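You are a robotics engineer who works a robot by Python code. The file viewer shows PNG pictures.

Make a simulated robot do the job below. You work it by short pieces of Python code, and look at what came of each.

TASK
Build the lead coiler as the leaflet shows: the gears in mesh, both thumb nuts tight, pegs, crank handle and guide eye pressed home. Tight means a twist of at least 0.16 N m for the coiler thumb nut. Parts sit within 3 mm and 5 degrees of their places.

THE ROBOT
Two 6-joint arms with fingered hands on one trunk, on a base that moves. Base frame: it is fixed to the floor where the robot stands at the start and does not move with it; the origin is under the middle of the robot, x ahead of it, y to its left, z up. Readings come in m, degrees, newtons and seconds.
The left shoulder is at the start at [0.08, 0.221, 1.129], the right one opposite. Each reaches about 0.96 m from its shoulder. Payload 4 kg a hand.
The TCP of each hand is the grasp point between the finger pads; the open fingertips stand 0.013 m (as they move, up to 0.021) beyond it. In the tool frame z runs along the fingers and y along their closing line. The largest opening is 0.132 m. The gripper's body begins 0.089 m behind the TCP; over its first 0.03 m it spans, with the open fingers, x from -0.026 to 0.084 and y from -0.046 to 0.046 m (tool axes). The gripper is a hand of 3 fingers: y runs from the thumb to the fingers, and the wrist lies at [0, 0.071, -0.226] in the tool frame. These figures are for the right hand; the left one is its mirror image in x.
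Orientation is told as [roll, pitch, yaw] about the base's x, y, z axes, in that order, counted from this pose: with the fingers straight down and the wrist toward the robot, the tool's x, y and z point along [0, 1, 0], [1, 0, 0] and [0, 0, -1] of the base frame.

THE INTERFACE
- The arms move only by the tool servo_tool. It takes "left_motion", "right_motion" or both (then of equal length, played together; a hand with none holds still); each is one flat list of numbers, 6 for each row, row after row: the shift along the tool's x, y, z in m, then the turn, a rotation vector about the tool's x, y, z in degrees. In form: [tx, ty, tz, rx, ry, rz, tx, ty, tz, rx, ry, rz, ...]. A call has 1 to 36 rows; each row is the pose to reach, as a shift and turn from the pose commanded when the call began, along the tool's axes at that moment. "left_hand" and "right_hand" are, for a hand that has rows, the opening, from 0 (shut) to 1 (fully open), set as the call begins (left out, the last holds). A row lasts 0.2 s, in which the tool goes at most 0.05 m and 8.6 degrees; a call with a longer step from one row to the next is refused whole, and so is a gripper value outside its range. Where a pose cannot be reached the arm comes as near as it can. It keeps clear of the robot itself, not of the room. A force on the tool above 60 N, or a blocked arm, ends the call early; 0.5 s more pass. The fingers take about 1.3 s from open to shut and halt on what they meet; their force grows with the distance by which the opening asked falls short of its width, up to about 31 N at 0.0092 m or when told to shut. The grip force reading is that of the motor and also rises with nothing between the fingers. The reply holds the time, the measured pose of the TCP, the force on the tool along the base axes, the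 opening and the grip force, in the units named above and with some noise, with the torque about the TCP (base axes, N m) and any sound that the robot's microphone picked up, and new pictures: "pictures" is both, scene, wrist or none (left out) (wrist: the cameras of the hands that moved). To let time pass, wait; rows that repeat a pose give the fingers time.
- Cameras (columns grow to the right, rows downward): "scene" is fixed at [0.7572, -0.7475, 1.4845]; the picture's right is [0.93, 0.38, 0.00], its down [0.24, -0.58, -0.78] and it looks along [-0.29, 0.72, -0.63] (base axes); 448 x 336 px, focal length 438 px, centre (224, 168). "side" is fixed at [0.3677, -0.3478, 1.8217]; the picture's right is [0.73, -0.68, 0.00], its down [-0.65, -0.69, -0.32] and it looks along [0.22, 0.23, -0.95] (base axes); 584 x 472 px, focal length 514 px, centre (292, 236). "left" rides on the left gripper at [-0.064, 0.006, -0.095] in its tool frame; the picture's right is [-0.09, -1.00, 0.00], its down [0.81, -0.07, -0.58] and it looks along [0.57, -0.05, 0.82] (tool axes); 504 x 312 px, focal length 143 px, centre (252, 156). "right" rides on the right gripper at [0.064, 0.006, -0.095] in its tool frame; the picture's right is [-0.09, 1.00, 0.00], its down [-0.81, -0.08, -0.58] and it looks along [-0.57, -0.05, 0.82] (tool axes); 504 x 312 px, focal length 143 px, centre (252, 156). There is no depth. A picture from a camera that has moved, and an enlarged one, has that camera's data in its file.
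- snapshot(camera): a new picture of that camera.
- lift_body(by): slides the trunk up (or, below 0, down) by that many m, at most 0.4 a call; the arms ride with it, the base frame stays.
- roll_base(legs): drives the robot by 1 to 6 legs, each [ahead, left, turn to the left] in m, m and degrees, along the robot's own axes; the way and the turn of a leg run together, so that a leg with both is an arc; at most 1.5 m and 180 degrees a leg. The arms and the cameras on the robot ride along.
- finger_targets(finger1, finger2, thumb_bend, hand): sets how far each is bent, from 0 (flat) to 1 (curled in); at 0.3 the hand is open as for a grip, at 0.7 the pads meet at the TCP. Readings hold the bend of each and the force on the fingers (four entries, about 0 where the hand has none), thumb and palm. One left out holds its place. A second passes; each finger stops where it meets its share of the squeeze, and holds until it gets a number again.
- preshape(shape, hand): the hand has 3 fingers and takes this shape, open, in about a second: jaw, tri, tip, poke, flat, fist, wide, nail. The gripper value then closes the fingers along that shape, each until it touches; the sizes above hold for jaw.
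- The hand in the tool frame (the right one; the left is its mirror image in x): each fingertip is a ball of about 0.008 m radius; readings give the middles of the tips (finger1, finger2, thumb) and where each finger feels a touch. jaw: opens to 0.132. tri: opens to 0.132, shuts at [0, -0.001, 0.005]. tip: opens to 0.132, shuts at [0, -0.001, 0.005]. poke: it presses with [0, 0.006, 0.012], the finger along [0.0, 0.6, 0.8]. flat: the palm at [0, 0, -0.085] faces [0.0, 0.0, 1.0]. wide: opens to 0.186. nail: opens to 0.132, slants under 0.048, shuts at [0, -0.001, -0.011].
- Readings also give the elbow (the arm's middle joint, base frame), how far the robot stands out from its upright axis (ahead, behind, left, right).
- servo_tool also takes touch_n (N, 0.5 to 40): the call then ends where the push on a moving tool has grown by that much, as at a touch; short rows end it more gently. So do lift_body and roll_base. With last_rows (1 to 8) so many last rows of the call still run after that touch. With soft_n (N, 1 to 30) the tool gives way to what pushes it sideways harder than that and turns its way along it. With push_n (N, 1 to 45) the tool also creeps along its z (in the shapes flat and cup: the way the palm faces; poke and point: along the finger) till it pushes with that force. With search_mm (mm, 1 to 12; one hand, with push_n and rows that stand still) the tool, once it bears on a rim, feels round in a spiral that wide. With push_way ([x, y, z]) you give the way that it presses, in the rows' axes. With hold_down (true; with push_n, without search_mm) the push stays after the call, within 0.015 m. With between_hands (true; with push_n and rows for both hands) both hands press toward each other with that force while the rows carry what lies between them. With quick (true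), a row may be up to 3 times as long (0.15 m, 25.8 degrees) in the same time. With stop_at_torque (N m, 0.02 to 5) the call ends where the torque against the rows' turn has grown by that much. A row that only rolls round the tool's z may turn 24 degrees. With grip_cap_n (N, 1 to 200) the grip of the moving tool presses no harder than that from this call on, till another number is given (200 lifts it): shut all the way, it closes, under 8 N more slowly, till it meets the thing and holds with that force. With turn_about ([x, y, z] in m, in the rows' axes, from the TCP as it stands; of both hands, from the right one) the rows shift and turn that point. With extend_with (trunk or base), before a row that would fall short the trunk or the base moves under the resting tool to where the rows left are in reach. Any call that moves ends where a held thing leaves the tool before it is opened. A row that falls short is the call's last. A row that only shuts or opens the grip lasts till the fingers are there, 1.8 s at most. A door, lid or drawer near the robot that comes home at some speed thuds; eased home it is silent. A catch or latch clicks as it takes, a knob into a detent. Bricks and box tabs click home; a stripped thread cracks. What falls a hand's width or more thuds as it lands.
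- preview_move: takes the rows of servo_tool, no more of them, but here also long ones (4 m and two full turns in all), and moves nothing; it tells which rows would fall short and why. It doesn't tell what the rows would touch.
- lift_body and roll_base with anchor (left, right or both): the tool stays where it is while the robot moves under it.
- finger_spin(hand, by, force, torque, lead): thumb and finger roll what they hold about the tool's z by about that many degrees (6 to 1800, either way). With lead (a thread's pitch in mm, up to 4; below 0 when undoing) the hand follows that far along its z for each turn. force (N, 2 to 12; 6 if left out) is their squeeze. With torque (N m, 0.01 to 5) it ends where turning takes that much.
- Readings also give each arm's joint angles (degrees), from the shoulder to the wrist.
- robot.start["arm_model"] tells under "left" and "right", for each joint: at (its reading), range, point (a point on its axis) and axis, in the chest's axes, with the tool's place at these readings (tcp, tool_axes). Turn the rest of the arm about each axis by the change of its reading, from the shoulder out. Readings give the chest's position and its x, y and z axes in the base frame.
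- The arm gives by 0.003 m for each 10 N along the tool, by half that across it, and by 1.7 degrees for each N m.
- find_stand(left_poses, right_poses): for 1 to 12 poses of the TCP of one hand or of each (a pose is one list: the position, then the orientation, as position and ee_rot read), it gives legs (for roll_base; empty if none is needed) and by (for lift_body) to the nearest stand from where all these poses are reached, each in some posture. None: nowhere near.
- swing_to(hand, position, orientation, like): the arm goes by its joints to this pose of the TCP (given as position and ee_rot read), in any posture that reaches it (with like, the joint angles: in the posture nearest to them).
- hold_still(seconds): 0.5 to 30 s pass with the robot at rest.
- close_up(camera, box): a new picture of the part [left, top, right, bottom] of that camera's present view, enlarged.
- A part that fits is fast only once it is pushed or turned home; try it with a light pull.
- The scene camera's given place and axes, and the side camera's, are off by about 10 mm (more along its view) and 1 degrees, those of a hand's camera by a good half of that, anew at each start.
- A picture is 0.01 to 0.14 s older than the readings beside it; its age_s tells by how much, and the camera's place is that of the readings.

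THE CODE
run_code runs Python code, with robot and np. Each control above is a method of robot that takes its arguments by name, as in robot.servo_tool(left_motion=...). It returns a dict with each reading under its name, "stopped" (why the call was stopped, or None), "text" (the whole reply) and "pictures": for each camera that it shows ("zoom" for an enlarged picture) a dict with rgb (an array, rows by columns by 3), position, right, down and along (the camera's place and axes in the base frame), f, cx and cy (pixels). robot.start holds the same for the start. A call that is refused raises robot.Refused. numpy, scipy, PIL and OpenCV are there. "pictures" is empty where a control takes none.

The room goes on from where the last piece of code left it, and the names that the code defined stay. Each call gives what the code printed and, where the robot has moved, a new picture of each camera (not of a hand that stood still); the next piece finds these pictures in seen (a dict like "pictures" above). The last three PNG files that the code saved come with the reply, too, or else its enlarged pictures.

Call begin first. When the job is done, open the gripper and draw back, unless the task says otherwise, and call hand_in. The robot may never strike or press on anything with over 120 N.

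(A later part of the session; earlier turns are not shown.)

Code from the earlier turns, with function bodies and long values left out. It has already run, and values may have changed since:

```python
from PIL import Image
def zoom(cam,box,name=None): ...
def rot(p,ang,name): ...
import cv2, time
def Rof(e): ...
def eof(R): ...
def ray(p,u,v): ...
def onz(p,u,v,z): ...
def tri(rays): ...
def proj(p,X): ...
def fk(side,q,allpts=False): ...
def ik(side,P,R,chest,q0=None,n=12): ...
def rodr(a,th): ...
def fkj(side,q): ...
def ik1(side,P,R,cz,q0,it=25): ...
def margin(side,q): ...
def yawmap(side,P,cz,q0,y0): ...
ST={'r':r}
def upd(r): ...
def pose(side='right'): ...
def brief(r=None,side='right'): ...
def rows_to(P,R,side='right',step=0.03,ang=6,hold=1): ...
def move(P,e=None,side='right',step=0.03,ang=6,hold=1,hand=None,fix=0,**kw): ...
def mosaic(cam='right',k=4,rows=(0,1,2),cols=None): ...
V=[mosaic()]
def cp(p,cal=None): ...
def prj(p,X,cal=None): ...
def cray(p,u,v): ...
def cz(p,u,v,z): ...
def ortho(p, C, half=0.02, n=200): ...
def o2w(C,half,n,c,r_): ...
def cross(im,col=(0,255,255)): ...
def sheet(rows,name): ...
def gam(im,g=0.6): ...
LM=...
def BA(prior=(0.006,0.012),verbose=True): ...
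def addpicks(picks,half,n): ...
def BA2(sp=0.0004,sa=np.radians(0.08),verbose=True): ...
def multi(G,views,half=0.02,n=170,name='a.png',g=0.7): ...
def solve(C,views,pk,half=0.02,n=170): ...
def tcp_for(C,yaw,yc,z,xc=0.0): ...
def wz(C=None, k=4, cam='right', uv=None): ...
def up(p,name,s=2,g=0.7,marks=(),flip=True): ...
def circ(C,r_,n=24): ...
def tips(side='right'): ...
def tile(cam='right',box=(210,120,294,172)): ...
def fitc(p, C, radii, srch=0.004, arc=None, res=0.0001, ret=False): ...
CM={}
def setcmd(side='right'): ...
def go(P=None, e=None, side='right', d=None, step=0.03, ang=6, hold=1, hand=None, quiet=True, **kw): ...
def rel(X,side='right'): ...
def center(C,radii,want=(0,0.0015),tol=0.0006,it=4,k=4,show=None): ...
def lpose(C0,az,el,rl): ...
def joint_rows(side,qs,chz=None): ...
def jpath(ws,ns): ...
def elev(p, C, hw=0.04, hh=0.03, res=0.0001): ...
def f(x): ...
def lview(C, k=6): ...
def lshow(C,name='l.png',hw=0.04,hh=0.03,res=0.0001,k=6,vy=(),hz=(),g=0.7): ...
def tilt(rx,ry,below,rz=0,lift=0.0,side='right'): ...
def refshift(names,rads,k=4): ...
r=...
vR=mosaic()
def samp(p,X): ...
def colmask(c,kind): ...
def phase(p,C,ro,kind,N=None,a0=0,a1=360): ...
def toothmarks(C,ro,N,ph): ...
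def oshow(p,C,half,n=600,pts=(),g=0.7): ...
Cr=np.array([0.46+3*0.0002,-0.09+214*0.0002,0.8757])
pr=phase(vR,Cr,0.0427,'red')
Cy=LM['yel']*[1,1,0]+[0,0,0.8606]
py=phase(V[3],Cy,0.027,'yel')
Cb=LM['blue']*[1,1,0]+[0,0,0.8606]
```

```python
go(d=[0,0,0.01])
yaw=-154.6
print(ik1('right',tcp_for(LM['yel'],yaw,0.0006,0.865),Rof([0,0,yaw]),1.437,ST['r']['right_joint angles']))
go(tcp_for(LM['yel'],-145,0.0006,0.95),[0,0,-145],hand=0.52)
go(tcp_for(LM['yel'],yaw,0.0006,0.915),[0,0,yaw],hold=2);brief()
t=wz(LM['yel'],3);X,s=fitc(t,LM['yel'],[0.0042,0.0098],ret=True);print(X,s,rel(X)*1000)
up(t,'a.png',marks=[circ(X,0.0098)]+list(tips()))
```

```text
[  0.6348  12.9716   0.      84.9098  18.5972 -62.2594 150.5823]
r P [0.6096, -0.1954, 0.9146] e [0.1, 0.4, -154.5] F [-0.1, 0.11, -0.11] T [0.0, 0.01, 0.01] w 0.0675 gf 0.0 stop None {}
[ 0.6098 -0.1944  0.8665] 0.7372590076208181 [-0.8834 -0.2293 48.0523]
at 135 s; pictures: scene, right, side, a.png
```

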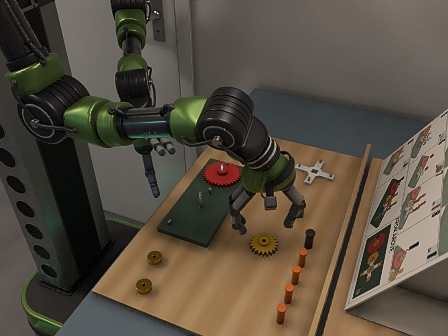

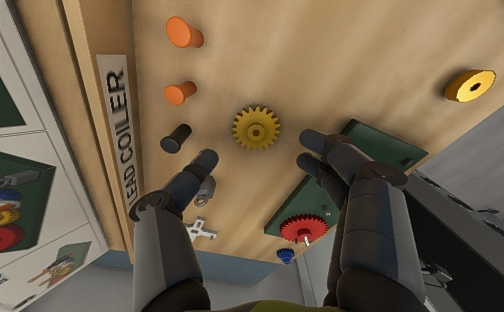

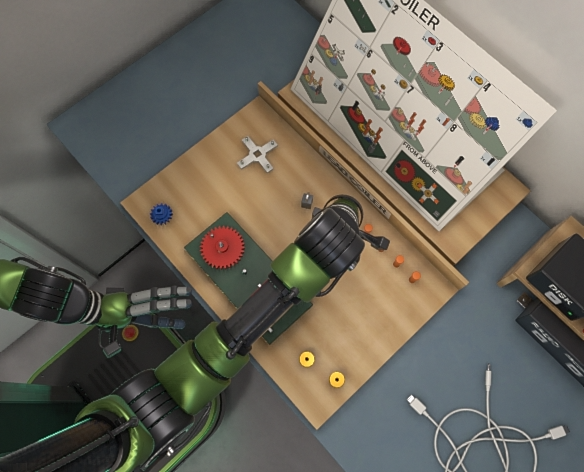

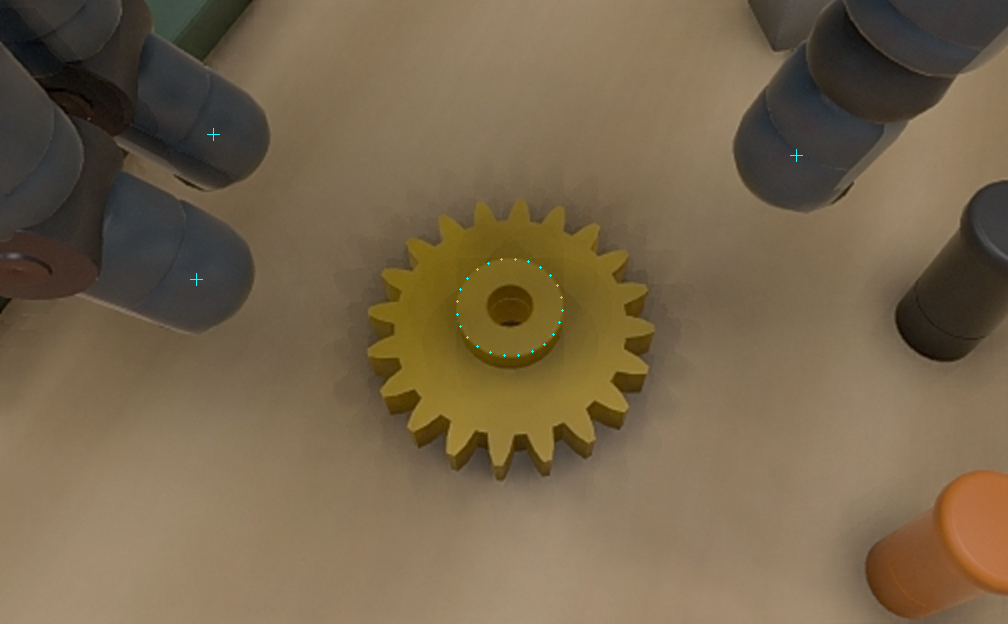

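```python
def ff(side='right'):
    r=ST['r'];print('  ff',r[side+'_finger forces'],'tips',(np.array(r[side+'_fingertips'])*1000).round(1).tolist())
go(d=[0,0,0.873-CM['right'][0][2]],step=0.008,hold=2);brief()
t=wz(LM['yel'],3);X,s=fitc(t,LM['yel'],[0.0042,0.0098],ret=True);print(X,s,rel(X)*1000)
assert np.abs(rel(X)[:2]).max()<0.003
r=go(d=[0,0,-0.012],step=0.0007,touch_n=2.5);brief();ff()
go(d=[0,0,0.0005])
r=go(hand=0,grip_cap_n=12,hold=10);brief();ff()
t=wz(LM['yel'],3);X,s=fitc(t,LM['yel'],[0.0042,0.0098],ret=True);print(X,s,rel(X)*1000)
up(t,'a.png',marks=[circ(X,0.0098)]+list(tips()))
```

```text
r P [0.6088, -0.1969, 0.8734] e [0.0, 0.4, -154.5] F [0.0, 0.02, -0.18] T [-0.01, 0.01, 0.0] w 0.0675 gf 0.0 stop None {}
[ 0.6094 -0.1948  0.8665] 0.718418776978652 [-1.6201 -1.3515  6.8606]
STOP: stopped in row 13 (right hand): the force on the tool changed by as much as was asked; the commanded pose now lies on the row's line, as far along as the tool got
r P [0.6099, -0.1967, 0.8666] e [0.0, 0.4, -154.5] F [0.2, 0.3, -0.1] T [-0.07, 0.02, 0.0] w 0.0685 gf 0.0 stop stopped in row 13 (right hand): the force on the tool changed by as much as was asked; the commanded pose now lies on the row's line, as far along as the tool got {}
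  ff [0.5, 0.4, 0.1, 0.0, 0.1, 0.0] tips [[12.3, 41.9, 6.0], [-11.9, 42.6, 5.8], [0.3, -42.8, 4.1]]
r P [0.6098, -0.1974, 0.8662] e [0.0, 0.4, -154.5] F [-0.14, -0.04, 0.35] T [-0.01, 0.02, -0.01] w 0.0468 gf 11.9 stop None {}
  ff [5.4, 5.1, 0.1, 0.1, 10.6, 0.0] tips [[12.3, 32.3, 4.9], [-11.5, 31.2, 5.5], [0.0, -31.8, 3.7]]
[ 0.6074 -0.1957  0.8665] 0.7164419581786059 [-2.5506  1.4781 -0.3593]
at 144 s; pictures: scene, right, side, a.png
```

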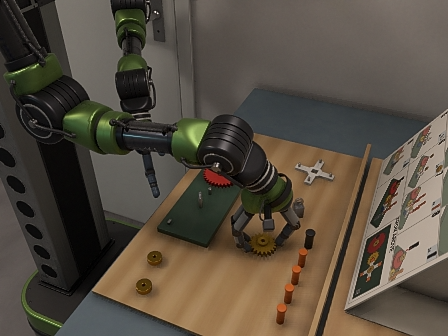

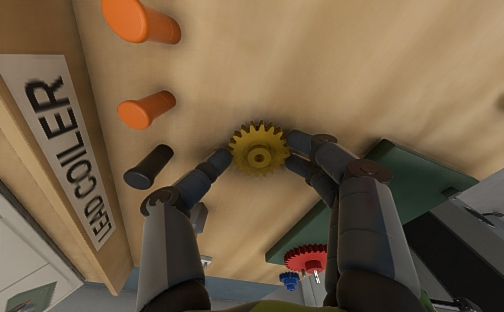

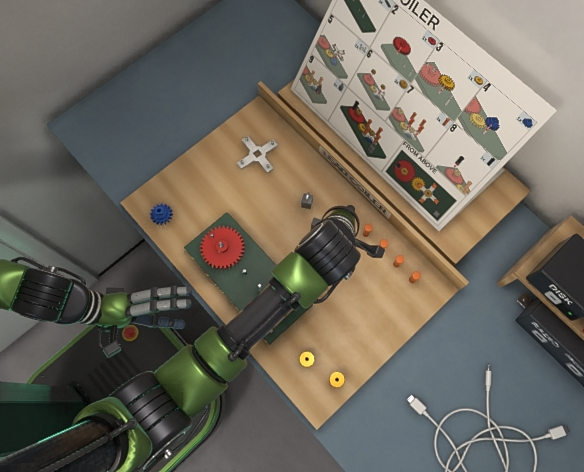

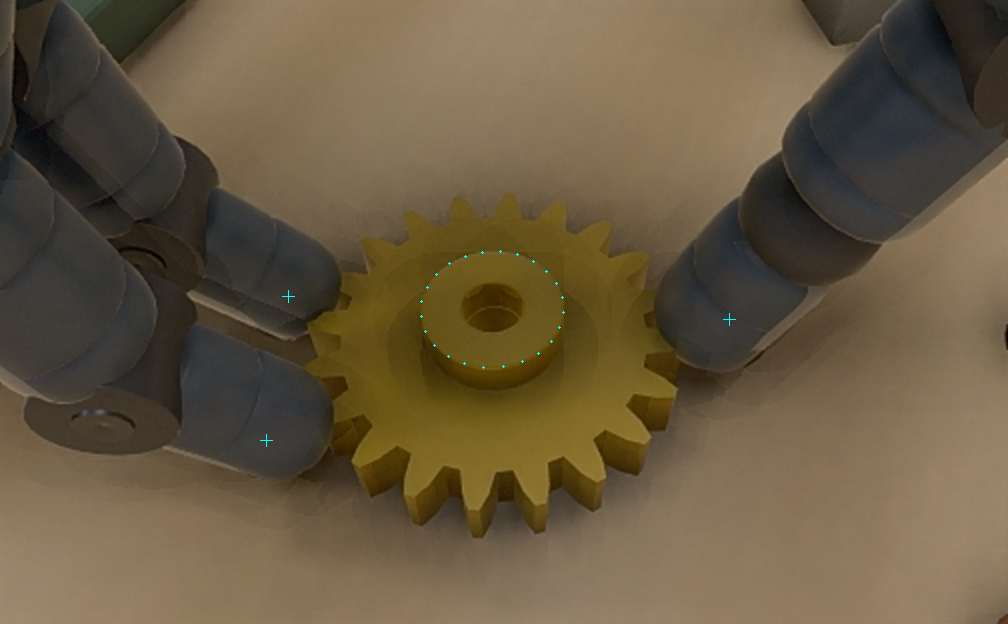

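```python
go(d=[0,0,0.012],step=0.003,hold=2);brief();ff()
go(d=[0,0,0.06],step=0.01,hold=2);brief();ff()
hubT=np.array([-0.0022,0.0015,0.0])
def held(hT,radii,k=4):
    p_,R_=pose();C=p_+R_@hT;t=wz(C,k);X,s=fitc(t,C,radii,ret=True);print('held',X,'rel',rel(X)*1000,round(s,2));return t,X
t,X=held(hubT,[0.0042,0.0098],3);hubT=rel(X)
ph=phase(t,X-[0,0,0.006],0.0275,'yel',20);print(ph)
yaw=-154.5+((5.3-ph[1]+9)%18-9);print(yaw)
R=Rof([0,0,yaw]);P=LM['axY']-R@hubT;P[2]=0.94
go(P,[0,0,yaw],step=0.02,hold=2)
P[2]=0.882+0.016+0.004;go(P,step=0.006,hold=3);brief()
t,X=held(hubT,[0.0042,0.0098],3);print('to axle',(X-LM['axY'])*1000,phase(t,X-[0,0,0.006],0.0275,'yel',20))
up(t,'b.png',marks=[circ(X,0.0098)])
_=lshow(LM['axY']+[0,0,0.005],'a.png',hw=0.05,k=4,vy=[LM['axY'][1]],hz=[LM['axY'][2]])
```

```text
r P [0.6095, -0.1951, 0.8787] e [0.1, 0.4, -154.5] F [-0.32, 0.35, -0.6] T [0.0, 0.0, -0.02] w 0.0466 gf 12.2 stop None {}
  ff [5.2, 5.0, 0.1, 0.1, 10.7, 0.0] tips [[12.3, 32.3, 4.9], [-11.5, 31.2, 5.5], [0.0, -31.8, 3.7]]
r P [0.6093, -0.1963, 0.938] e [0.0, 0.3, -154.4] F [0.0, -0.09, -0.52] T [-0.03, 0.01, 0.0] w 0.0466 gf 12.6 stop None {}
  ff [5.2, 5.0, 0.1, 0.0, 10.6, 0.0] tips [[12.0, 30.7, 5.3], [-11.5, 31.2, 5.5], [0.0, -31.8, 3.7]]
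held [ 0.6091 -0.198   0.938 ] rel [1.4129 0.9024 0.0031] 0.76
(20, np.float64(16.189081034717592), np.float64(0.19714095215115224))
-147.3890810347176
r P [0.4612, -0.1094, 0.901] e [-0.2, 0.1, -147.7] F [-0.07, 0.03, -0.36] T [0.0, -0.01, 0.01] w 0.0458 gf 12.1 stop None {}
held [ 0.4575 -0.1104  0.901 ] rel [-1.1559  3.6558  0.0073] 0.74
to axle [-1.9676  1.7094 19.0183] (20, np.float64(4.639936328053503), np.float64(0.21074244132314335))
at 152 s; pictures: scene, right, side, b.png, a.png
```

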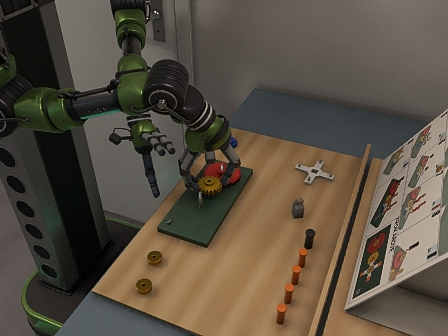

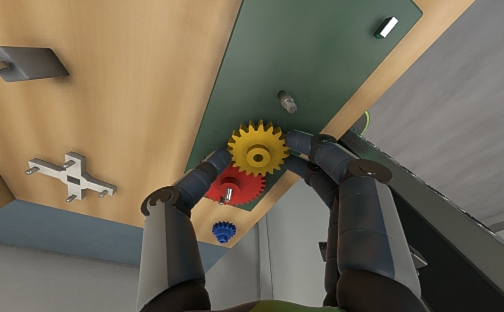

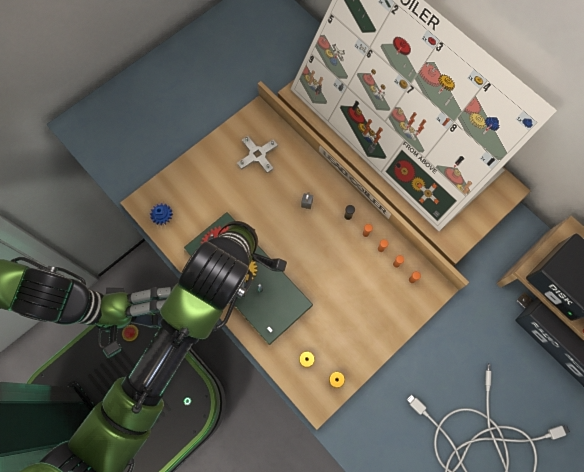

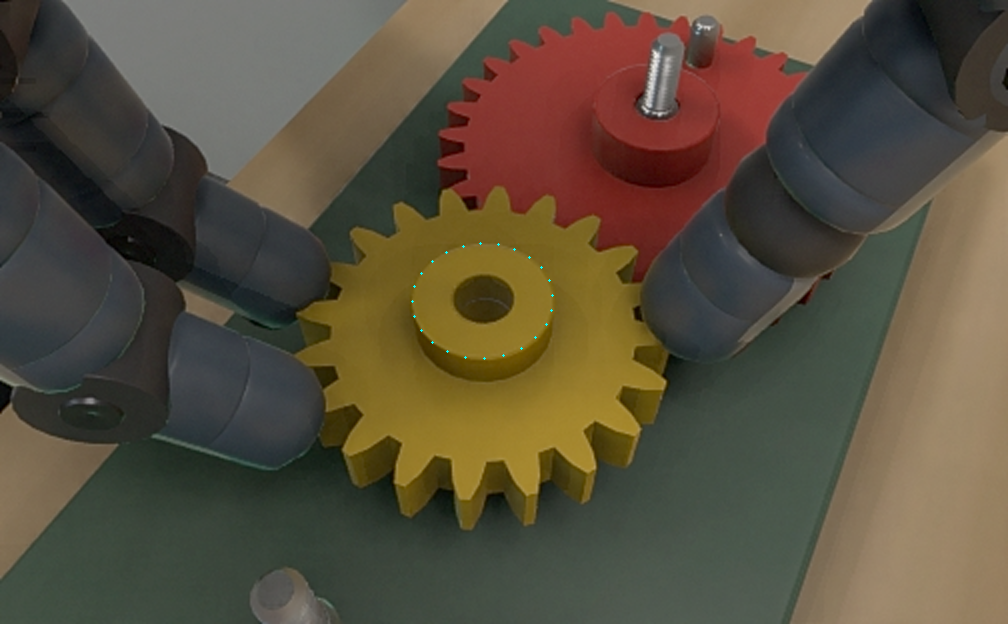

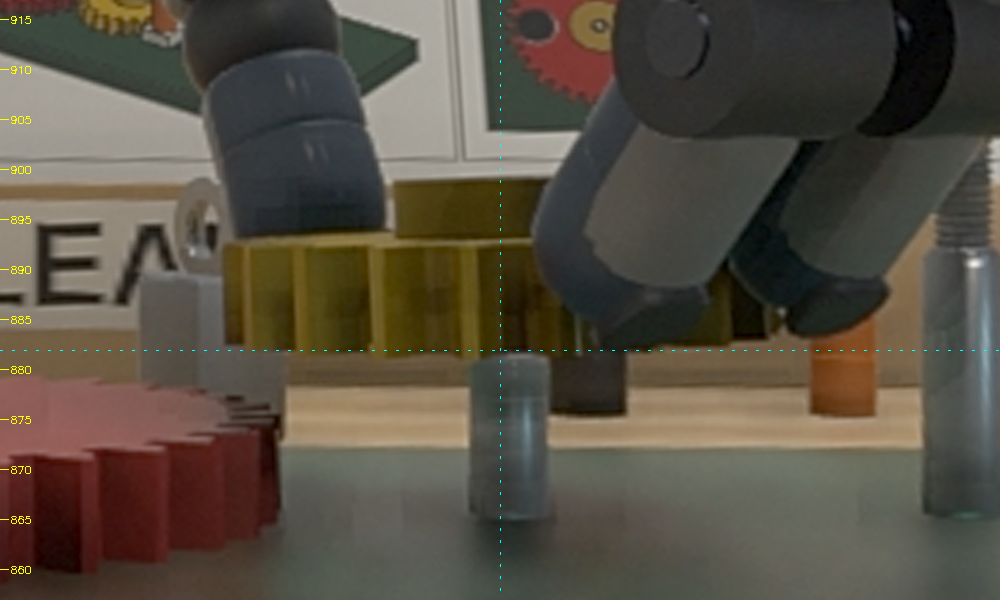

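```python
CR=np.array([0.064,0.006,-0.095])
for i in range(3):
    s=robot.snapshot(camera='right');print(list(s.keys())[:6]);pp=s['pictures']['right']
    z=robot.close_up(camera='right',box=[200,100,300,162])['pictures']['zoom']
    h=robot.hold_still(seconds=0.5);p_=np.array(h['right_position']);R_=Rof(h['right_ee_rot'])
    print(pp['position'],z['position'],h['right_position'],R_.T@(pp['position']-p_),R_.T@pp['along'],h['robot x, y, heading'],h['chest position'])
print(ST['r']['right_position'],CM['right'][0])
```

```text
['stopped', 'text', 'taken', 'pictures']
[ 0.4876 -0.1677  0.9966] [ 0.4876 -0.1677  0.9966] [0.4611, -0.1094, 0.9011] [ 0.0631  0.0086 -0.0957] [-0.5708 -0.0546  0.8193] [0.001, -0.0029, 0.1] [0.0008, 0.0007, 1.4373]
['stopped', 'text', 'taken', 'pictures']
[ 0.4875 -0.1677  0.9967] [ 0.4875 -0.1677  0.9967] [0.4611, -0.1094, 0.9011] [ 0.0631  0.0087 -0.0958] [-0.5708 -0.0544  0.8193] [0.001, -0.0029, 0.1] [0.0008, 0.0007, 1.4373]
['stopped', 'text', 'taken', 'pictures']
[ 0.4876 -0.1677  0.9967] [ 0.4876 -0.1677  0.9967] [0.4612, -0.1094, 0.9011] [ 0.0631  0.0087 -0.0958] [-0.5708 -0.0544  0.8193] [0.001, -0.0029, 0.1] [0.0008, 0.0007, 1.4373]
[0.4612, -0.1094, 0.901] [ 0.4595 -0.1104  0.902 ]
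at 153 s; pictures: scene, side, 354_zoom.png, 357_zoom.png, 360_zoom.png
```

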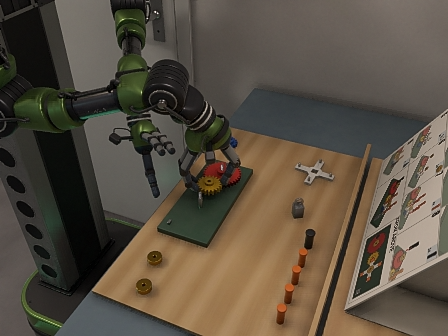

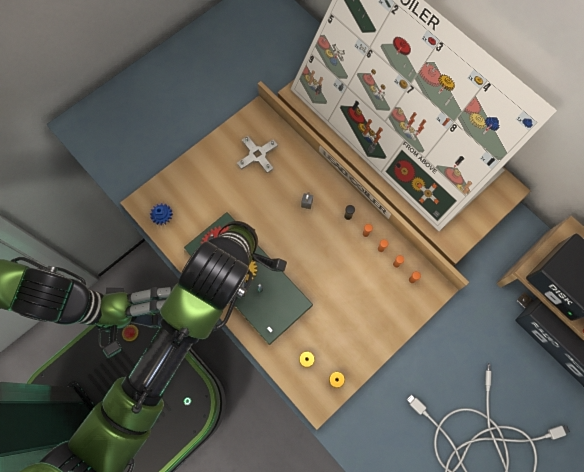

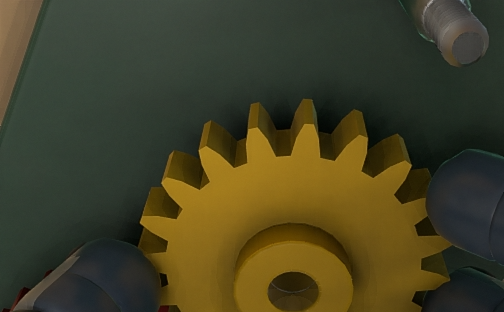

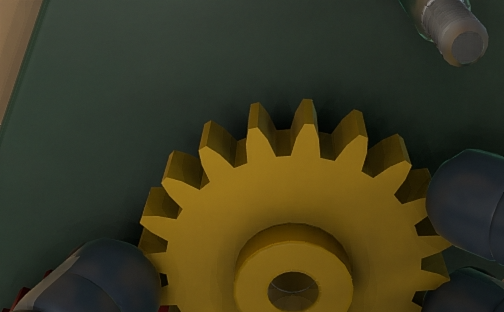

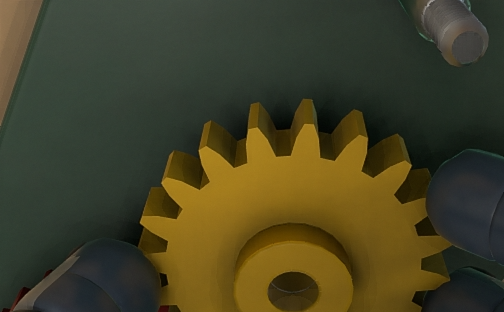

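```python
al=np.array([-0.5710,-0.0538,0.8192]);al/=np.linalg.norm(al);rt=np.array([-0.0936,0.9956,0.0]);rt-=al*(rt@al);rt/=np.linalg.norm(rt)
RC=np.c_[rt,np.cross(al,rt),al]
def tpose(t):
    R=np.array([t['right'],t['down'],t['along']]).T@RC.T
    return np.array(t['position'])-R@CR,R
def relp(t,X):
    p,R=tpose(t);return R.T@(np.array(X)-p)
RAD={'axR':[0.002],'axB':[0.002],'axY':[0.003]}
def localize(names,k=5,show=None,srch=0.003):
    # shift of the picture frame against the landmark frame
    A=np.eye(3)/0.001**2;b=np.zeros(3);ims=[]
    for n in names:
        t=wz(LM[n],k);X,s=fitc(t,LM[n],RAD[n],srch=srch,ret=True);o,_=cp(t);d=(X-o)/np.linalg.norm(X-o)
        M=(np.eye(3)-np.outer(d,d))/0.00025**2;A+=M;b+=M@(X-LM[n]);ims.append(cross(gam(ortho(t,X,0.008,200))))
        print(' ',n,((X-LM[n])*1000).round(1),round(s,2))
    if show: sheet([ims],show)
    sh=np.linalg.solve(A,b);print('  frame shift',(sh*1000).round(2));return sh
def held(hT,radii,k=4,srch=0.003):
    t=wz(pose()[0]+pose()[1]@hT,k);p_,R_=tpose(t);X,s=fitc(t,p_+R_@hT,radii,ret=True,srch=srch)
    print('held',X,'in tool',(relp(t,X)*1000).round(2),round(s,2));return t,X
sh=localize(['axR','axB'],show='b.png')
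t,X=held(np.array([0,0.001,0.001]),[0.0042,0.0098],3);print('true',X-sh,'to axle',(X-sh-LM['axY'])*1000,'tcp',tpose(t)[0]-sh)
```

```text
axR [-0.6  1.3  0. ] 0.62
  axB [-0.5  0.2  0. ] 0.55
  frame shift [-0.24  0.12  0.82]
held [ 0.4574 -0.1102  0.9009] in tool [-0.41  1.09  1.  ] 0.75
true [ 0.4576 -0.1104  0.9001] to axle [-1.8534  1.7207 18.1326] tcp [ 0.4588 -0.1101  0.9011]
at 153 s; pictures: b.png
```

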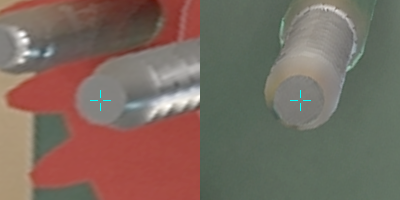

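```python
def align(target,hT,radii,refs,tol=0.0005,it=4,k=4,gain=0.9):
    for i in range(it):
        sh=localize(refs);t,X=held(hT,radii,k);e=(X-sh-target);print(' error',(e*1000).round(2))
        if np.linalg.norm(e[:2])<tol or i==it-1: return t,X,e
        go(d=[-gain*e[0],-gain*e[1],0],hold=2)
go(d=[0.0017,-0.0015,0.0005],hold=2)
t,X,e=align(LM['axY'],np.array([0,0.001,0.001]),[0.0042,0.0098],['axR','axB'],k=3)
print(phase(t,X-[0,0,0.006],0.0275,'yel',20))
_=lshow(LM['axY']+[0,0,0.005],'a.png',hw=0.05,k=4,vy=[LM['axY'][1]],hz=[LM['axY'][2]])
```

```text
axR [-0.3  0.2  0. ] 0.64
  axB [-0.2  0.   0. ] 0.56
  frame shift [-0.19 -0.01  0.14]
held [ 0.4588 -0.1112  0.9004] in tool [-0.41  1.09  1.  ] 0.74
 error [-0.47  0.9  18.32]
  axR [-0.5  0.3  0. ] 0.63
  axB [-0.4  0.   0. ] 0.57
  frame shift [-0.35 -0.02  0.21]
held [ 0.459  -0.1126  0.9   ] in tool [-0.41  1.09  1.  ] 0.74
 error [-0.13 -0.44 17.85]
(20, np.float64(4.6847673448676534), np.float64(0.21021270869548592))
at 155 s; pictures: scene, side, a.png
```

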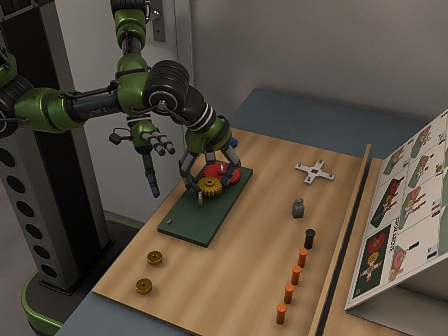

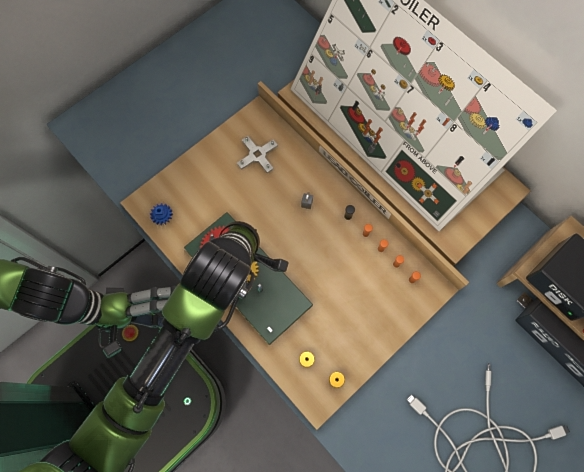

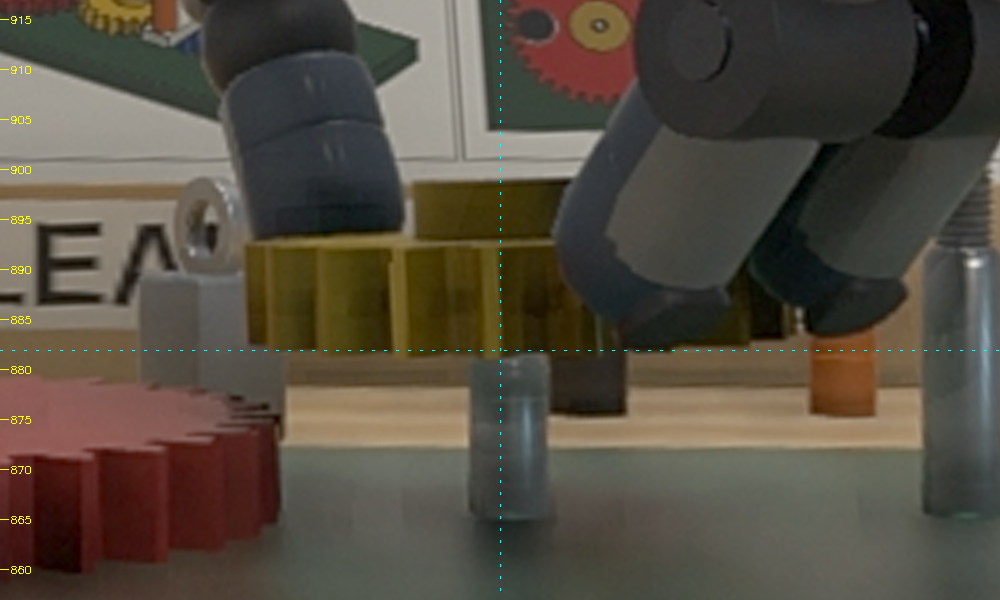

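```python
z0=CM['right'][0][2]
r=go(d=[0,0.0002,-0.020],step=0.0008,touch_n=4);brief();ff();print('travel',(z0-pose()[0][2])*1000)
_=lshow(LM['axY']+[0,0,-0.005],'a.png',hw=0.05,k=4,vy=[LM['axY'][1]],hz=[0.8657])
t,X=held(np.array([0,0.001,0.001]),[0.0042,0.0098],3);up(t,'b.png')
```

```text
STOP: stopped in row 20 (right hand): the force on the tool changed by as much as was asked; the commanded pose now lies on the row's line, as far along as the tool got
r P [0.4603, -0.1115, 0.8889] e [-0.1, 0.4, -147.7] F [-3.6, -0.1, 1.9] T [0.05, -0.09, -0.01] w 0.0413 gf 11.8 stop stopped in row 20 (right hand): the force on the tool changed by as much as was asked; the commanded pose now lies on the row's line, as far along as the tool got {}
  ff [5.2, 5.0, 0.0, 0.0, 9.8, 0.1] tips [[12.0, 30.1, 5.3], [-12.9, 29.1, 5.6], [0.2, -25.2, 2.8]]
travel 13.599999999999945
held [ 0.4608 -0.1127  0.887 ] in tool [ 1.19 -0.14  1.  ] 0.68
at 159 s; pictures: scene, right, side, a.png, b.png
```

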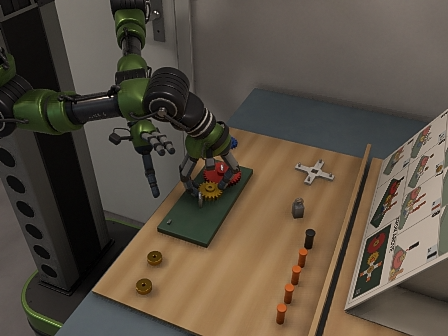

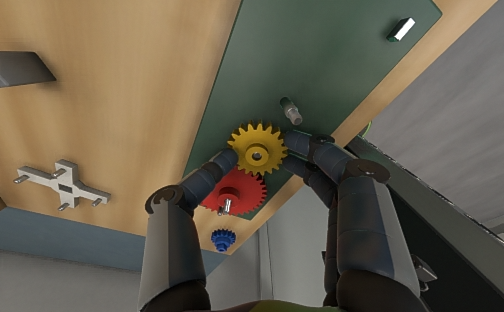

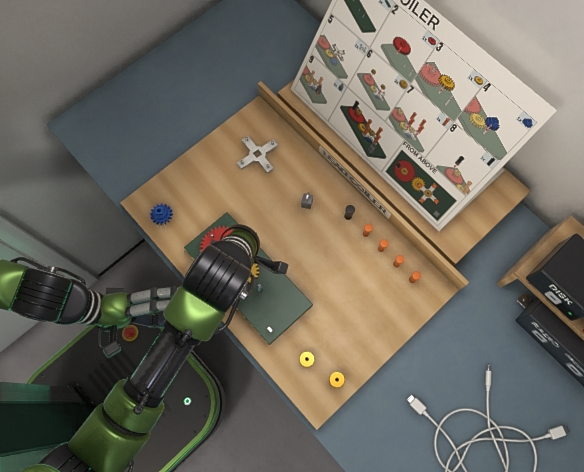

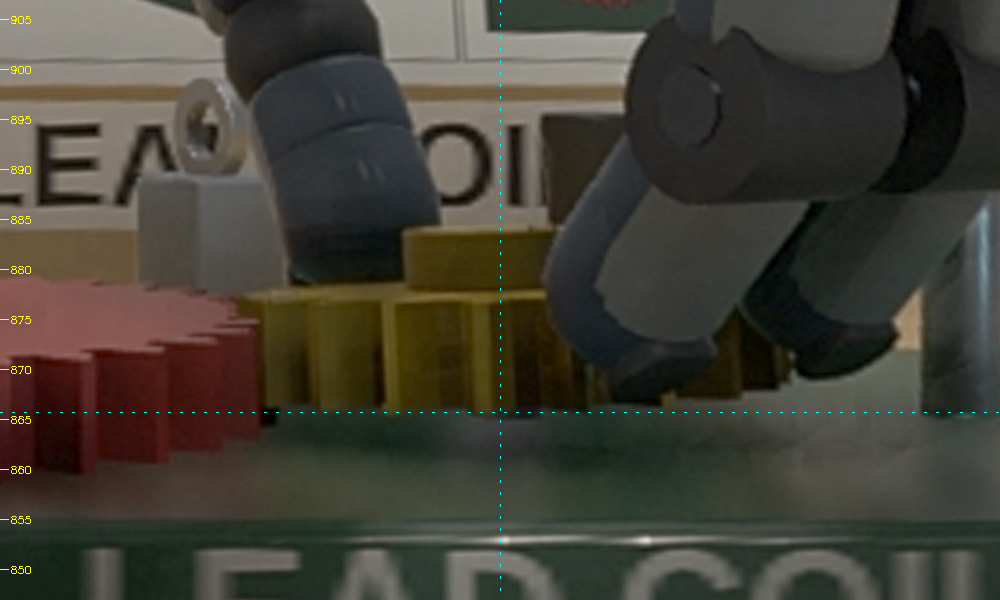

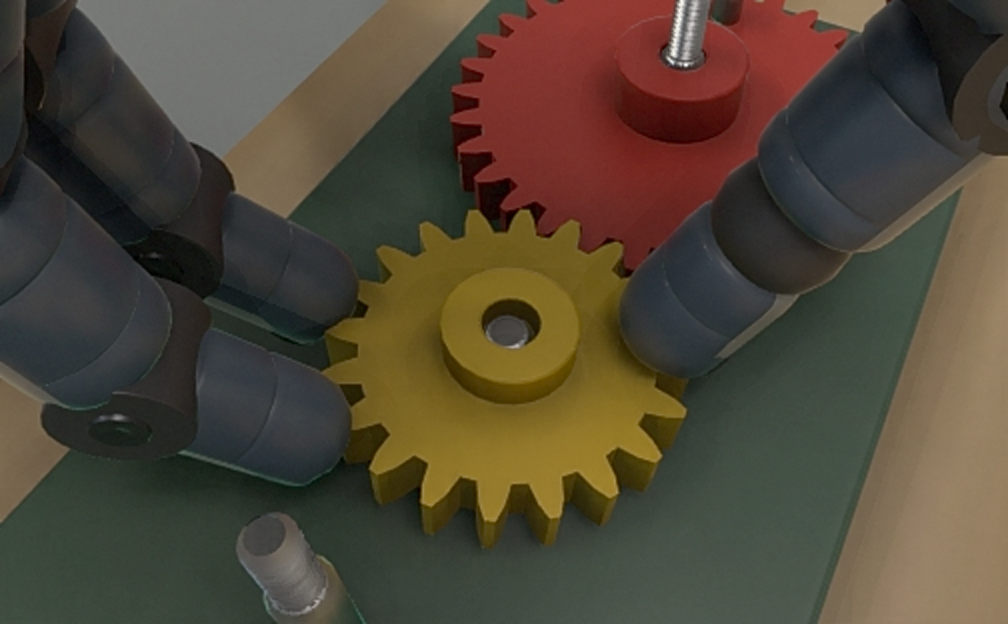

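```python
go(hand=0.47,hold=5);brief();ff()
go(d=[0,0,0.04],step=0.008)
go([0.50,-0.14,0.95],[0,0,-131],hold=3,hand=0.8);brief()
vR=mosaic()
Cr=LM['axR']*[1,1,0]+[0,0,0.8757];Cy=LM['axY']*[1,1,0]+[0,0,0.8757]
sh=localize(['axR','axB'])
pr=phase(vR,Cr+sh,0.0425,'red',32);py=phase(vR,Cy+sh,0.0275,'yel',20);print(pr,py)
Image.fromarray(oshow(vR,[0.46,-0.1,0.8757],0.08,900,[toothmarks(Cr+sh,0.0425,*pr[:2]),toothmarks(Cy+sh,0.0275,*py[:2])])).save('b.png')
_=lshow(LM['axY']+[0,0,-0.005],'a.png',hw=0.05,k=4,vy=[LM['axY'][1]],hz=[0.8657])
```

```text
r P [0.4614, -0.1122, 0.8885] e [-0.1, 0.0, -147.7] F [-0.58, -0.32, 0.3] T [0.04, -0.03, 0.0] w 0.0619 gf 0.0 stop None {}
  ff [0.0, 0.0, 0.1, 0.0, 0.0, 0.0] tips [[12.6, 39.7, 4.9], [-11.6, 38.0, 5.0], [-0.2, -39.8, 4.7]]
r P [0.5008, -0.1412, 0.9502] e [-0.2, 0.2, -130.9] F [0.05, 0.01, 0.16] T [0.0, -0.01, 0.02] w 0.1056 gf 0.1 stop None {}
  axR [-0.2 -0.1  0. ] 0.59
  axB [-0.5  0.4  0. ] 0.68
  frame shift [-0.53  0.36 -0.29]
(32, np.float64(0.38762296603946234), np.float64(0.2683848481689343)) (20, np.float64(4.550159792754829), np.float64(0.2799327168587914))
at 164 s; pictures: scene, right, side, b.png, a.png
```

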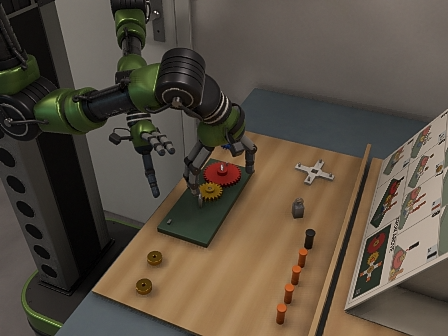

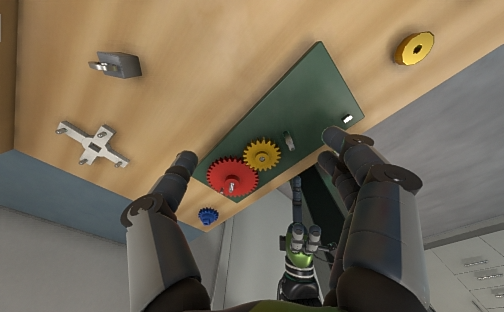

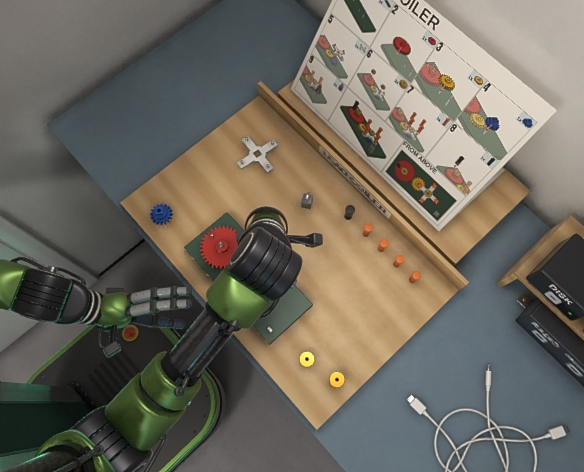

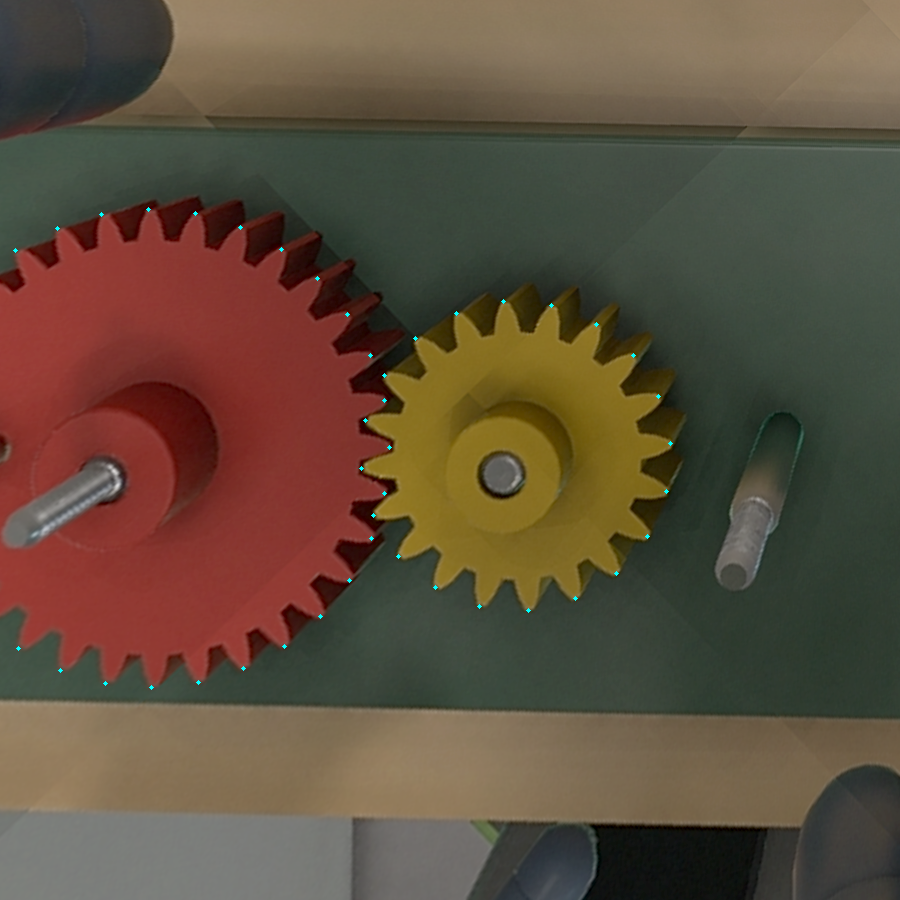

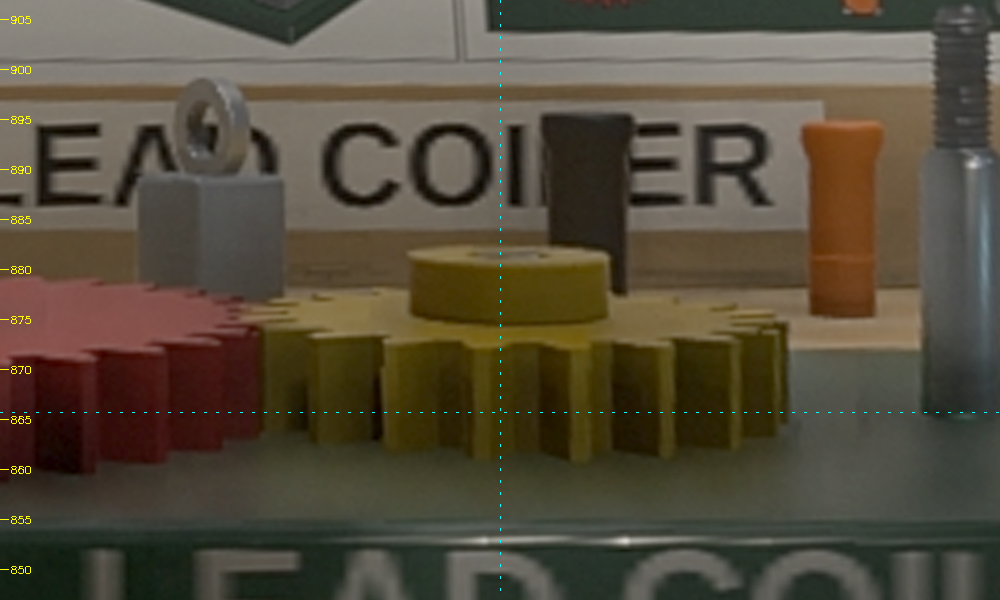

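```python
go([0.46,0.07,0.96],[0,0,-100],hold=2)
go([0.435,0.085,0.925],[0,0,-95],hold=3);brief()
tb=wz(LM['blue']-[0,0,0.01],4);X,s=fitc(tb,LM['blue'],[0.0042],ret=True);print(X,s)
Cb=X*[1,1,0]+[0,0,0.861];pb=phase(tb,Cb,0.0225,'blue',16);print(pb)
sheet([[oshow(tb,X,0.03,500,[X],0.5),oshow(tb,Cb,0.03,500,[toothmarks(Cb,0.0225,*pb[:2])],0.5)]],'a.png')
up(tb,'b.png',g=0.5)
_=lshow(LM['blue']+[0,0,-0.01],'c.png',hw=0.04,k=6,vy=[LM['blue'][1]],hz=[0.851],g=0.5)
```

```text
r P [0.4361, 0.0858, 0.9245] e [0.1, -0.1, -95.3] F [0.32, 0.19, -0.48] T [0.02, -0.01, -0.02] w 0.1056 gf 0.1 stop None {}
[0.4187 0.0939 0.8755] 0.7727833014979303
(16, np.float64(4.374654360103622), np.float64(0.05674218673651224))
at 168 s; pictures: scene, right, side, a.png, b.png, c.png
```

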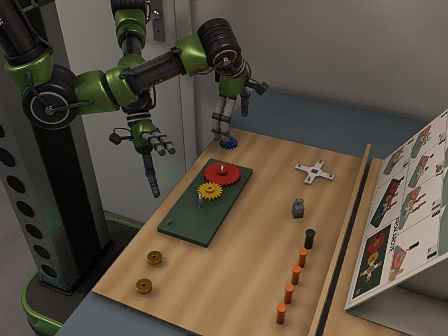

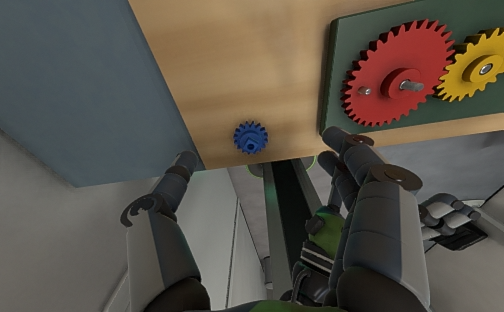

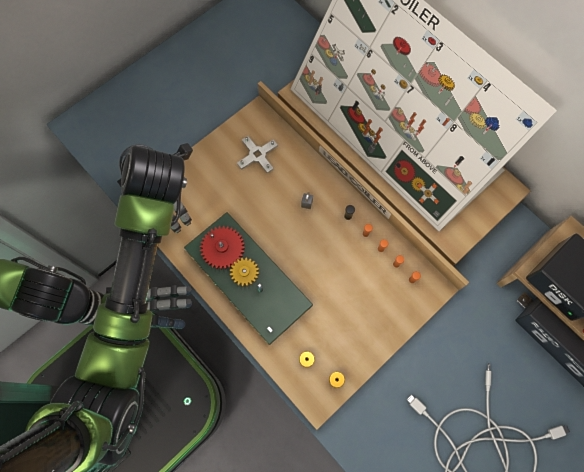

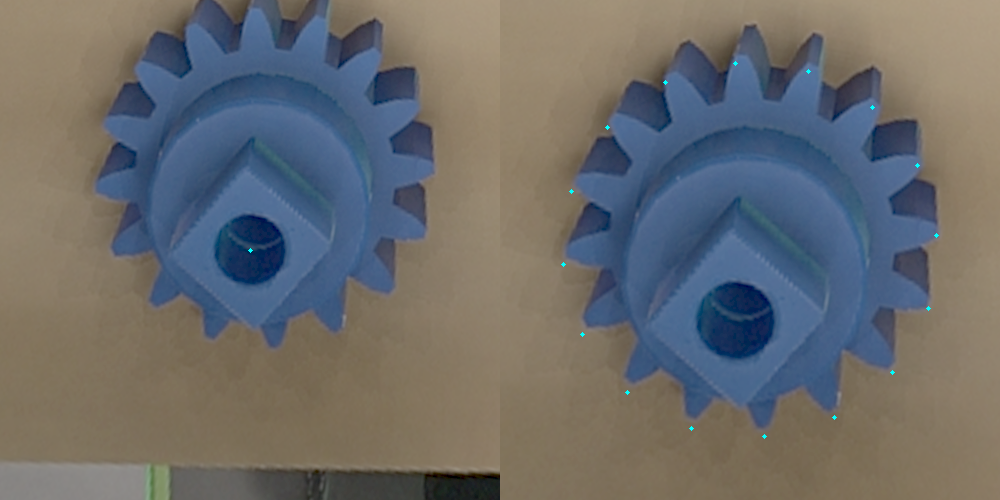

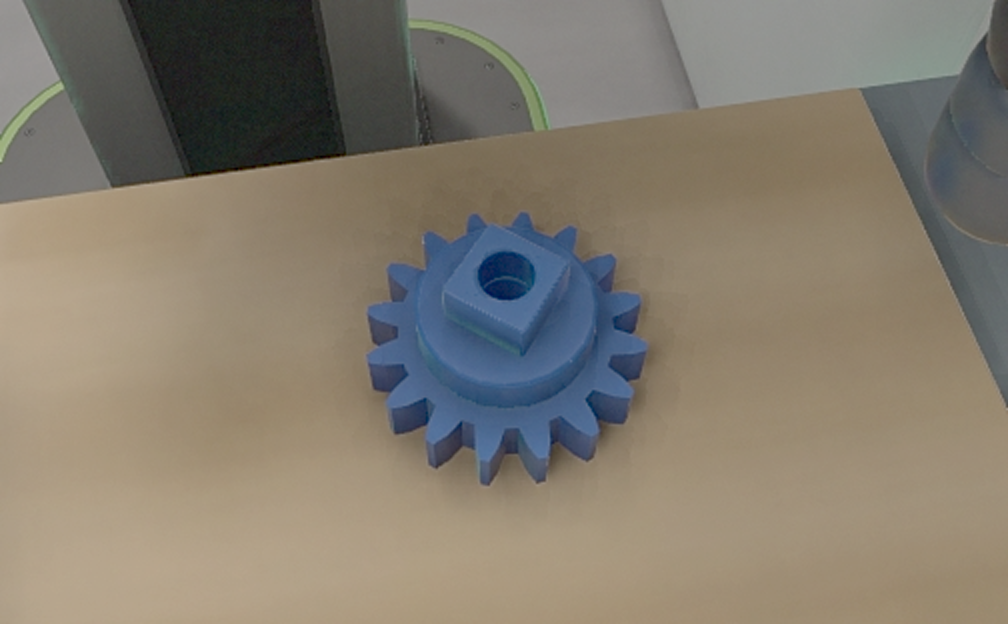

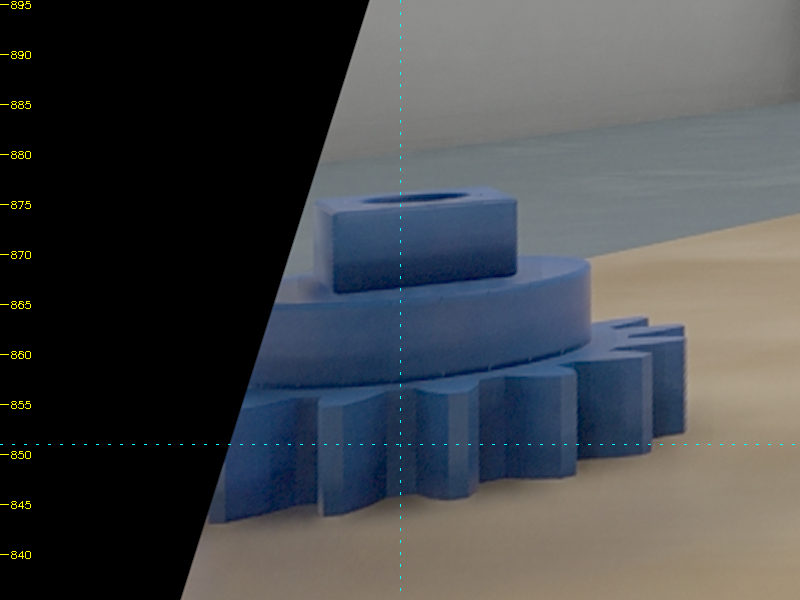

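```python
go([0.44,0.06,0.96],[0,0,-95],hand=0.3)
go([0.45,-0.19,0.96],[0,0,-95],step=0.04)
go([0.45,-0.205,0.905],[0,0,-95],step=0.01,hold=2)
ims=[]
for shp,o in [('tip',0.22),('tip',0.06),('nail',0.22),('nail',0.06)]:
    if shp!=ST['r']['right_shape']:
        go(d=[0,0,0.04]);upd(robot.preshape(shape=shp,hand='right'));go(hand=0.3,hold=5);go(d=[0,0,-0.05],step=0.01)
    go(hand=o,hold=5);brief();ff()
    p_=CM['right'][0]
    ims.append(lshow(p_+[0,0,0.005],None,hw=0.05,hh=0.03,res=0.0002,k=4,vy=[p_[1]],hz=[p_[2]],g=0.55))
sheet([ims[:2],ims[2:]],'a.png')
```

```text
r P [0.4504, -0.2063, 0.9033] e [0.1, 0.0, -95.0] F [0.19, 0.0, -0.05] T [0.01, -0.02, 0.02] w 0.0298 gf 0.1 stop None {}
  ff [0.1, 0.1, 0.0, 0.1, 0.1, 0.0] tips [[12.6, 21.6, 5.7], [-12.2, 23.0, 6.4], [-0.4, -24.6, 4.5]]
r P [0.4504, -0.2063, 0.9033] e [0.1, 0.0, -95.0] F [-0.28, 0.18, -0.2] T [0.0, 0.0, -0.03] w 0.0088 gf 0.1 stop None {}
  ff [0.0, 0.0, 0.1, 0.0, 0.0, 0.0] tips [[11.8, 12.6, 5.5], [-11.5, 11.5, 4.8], [0.7, -13.2, 3.9]]
OFF by [ 2.5 -2.1 -1. ]
r P [0.451, -0.2057, 0.8942] e [0.1, 0.0, -95.0] F [0.14, -0.08, 0.16] T [0.0, -0.01, -0.01] w 0.0296 gf 0.0 stop None {}
  ff [0.1, 0.0, 0.0, 0.0, 0.0, 0.0] tips [[11.9, 22.7, -10.9], [-12.5, 23.4, -11.0], [-0.6, -23.8, -11.4]]
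r P [0.451, -0.2057, 0.8942] e [0.1, 0.0, -95.0] F [-0.03, -0.17, 0.01] T [0.0, 0.01, -0.04] w 0.0077 gf 0.1 stop None {}
  ff [0.0, 0.0, 0.0, 0.0, 0.1, 0.1] tips [[12.4, 12.3, -9.8], [-11.8, 12.4, -10.4], [0.0, -12.9, -11.9]]
at 187 s; pictures: scene, right, side, a.png
```

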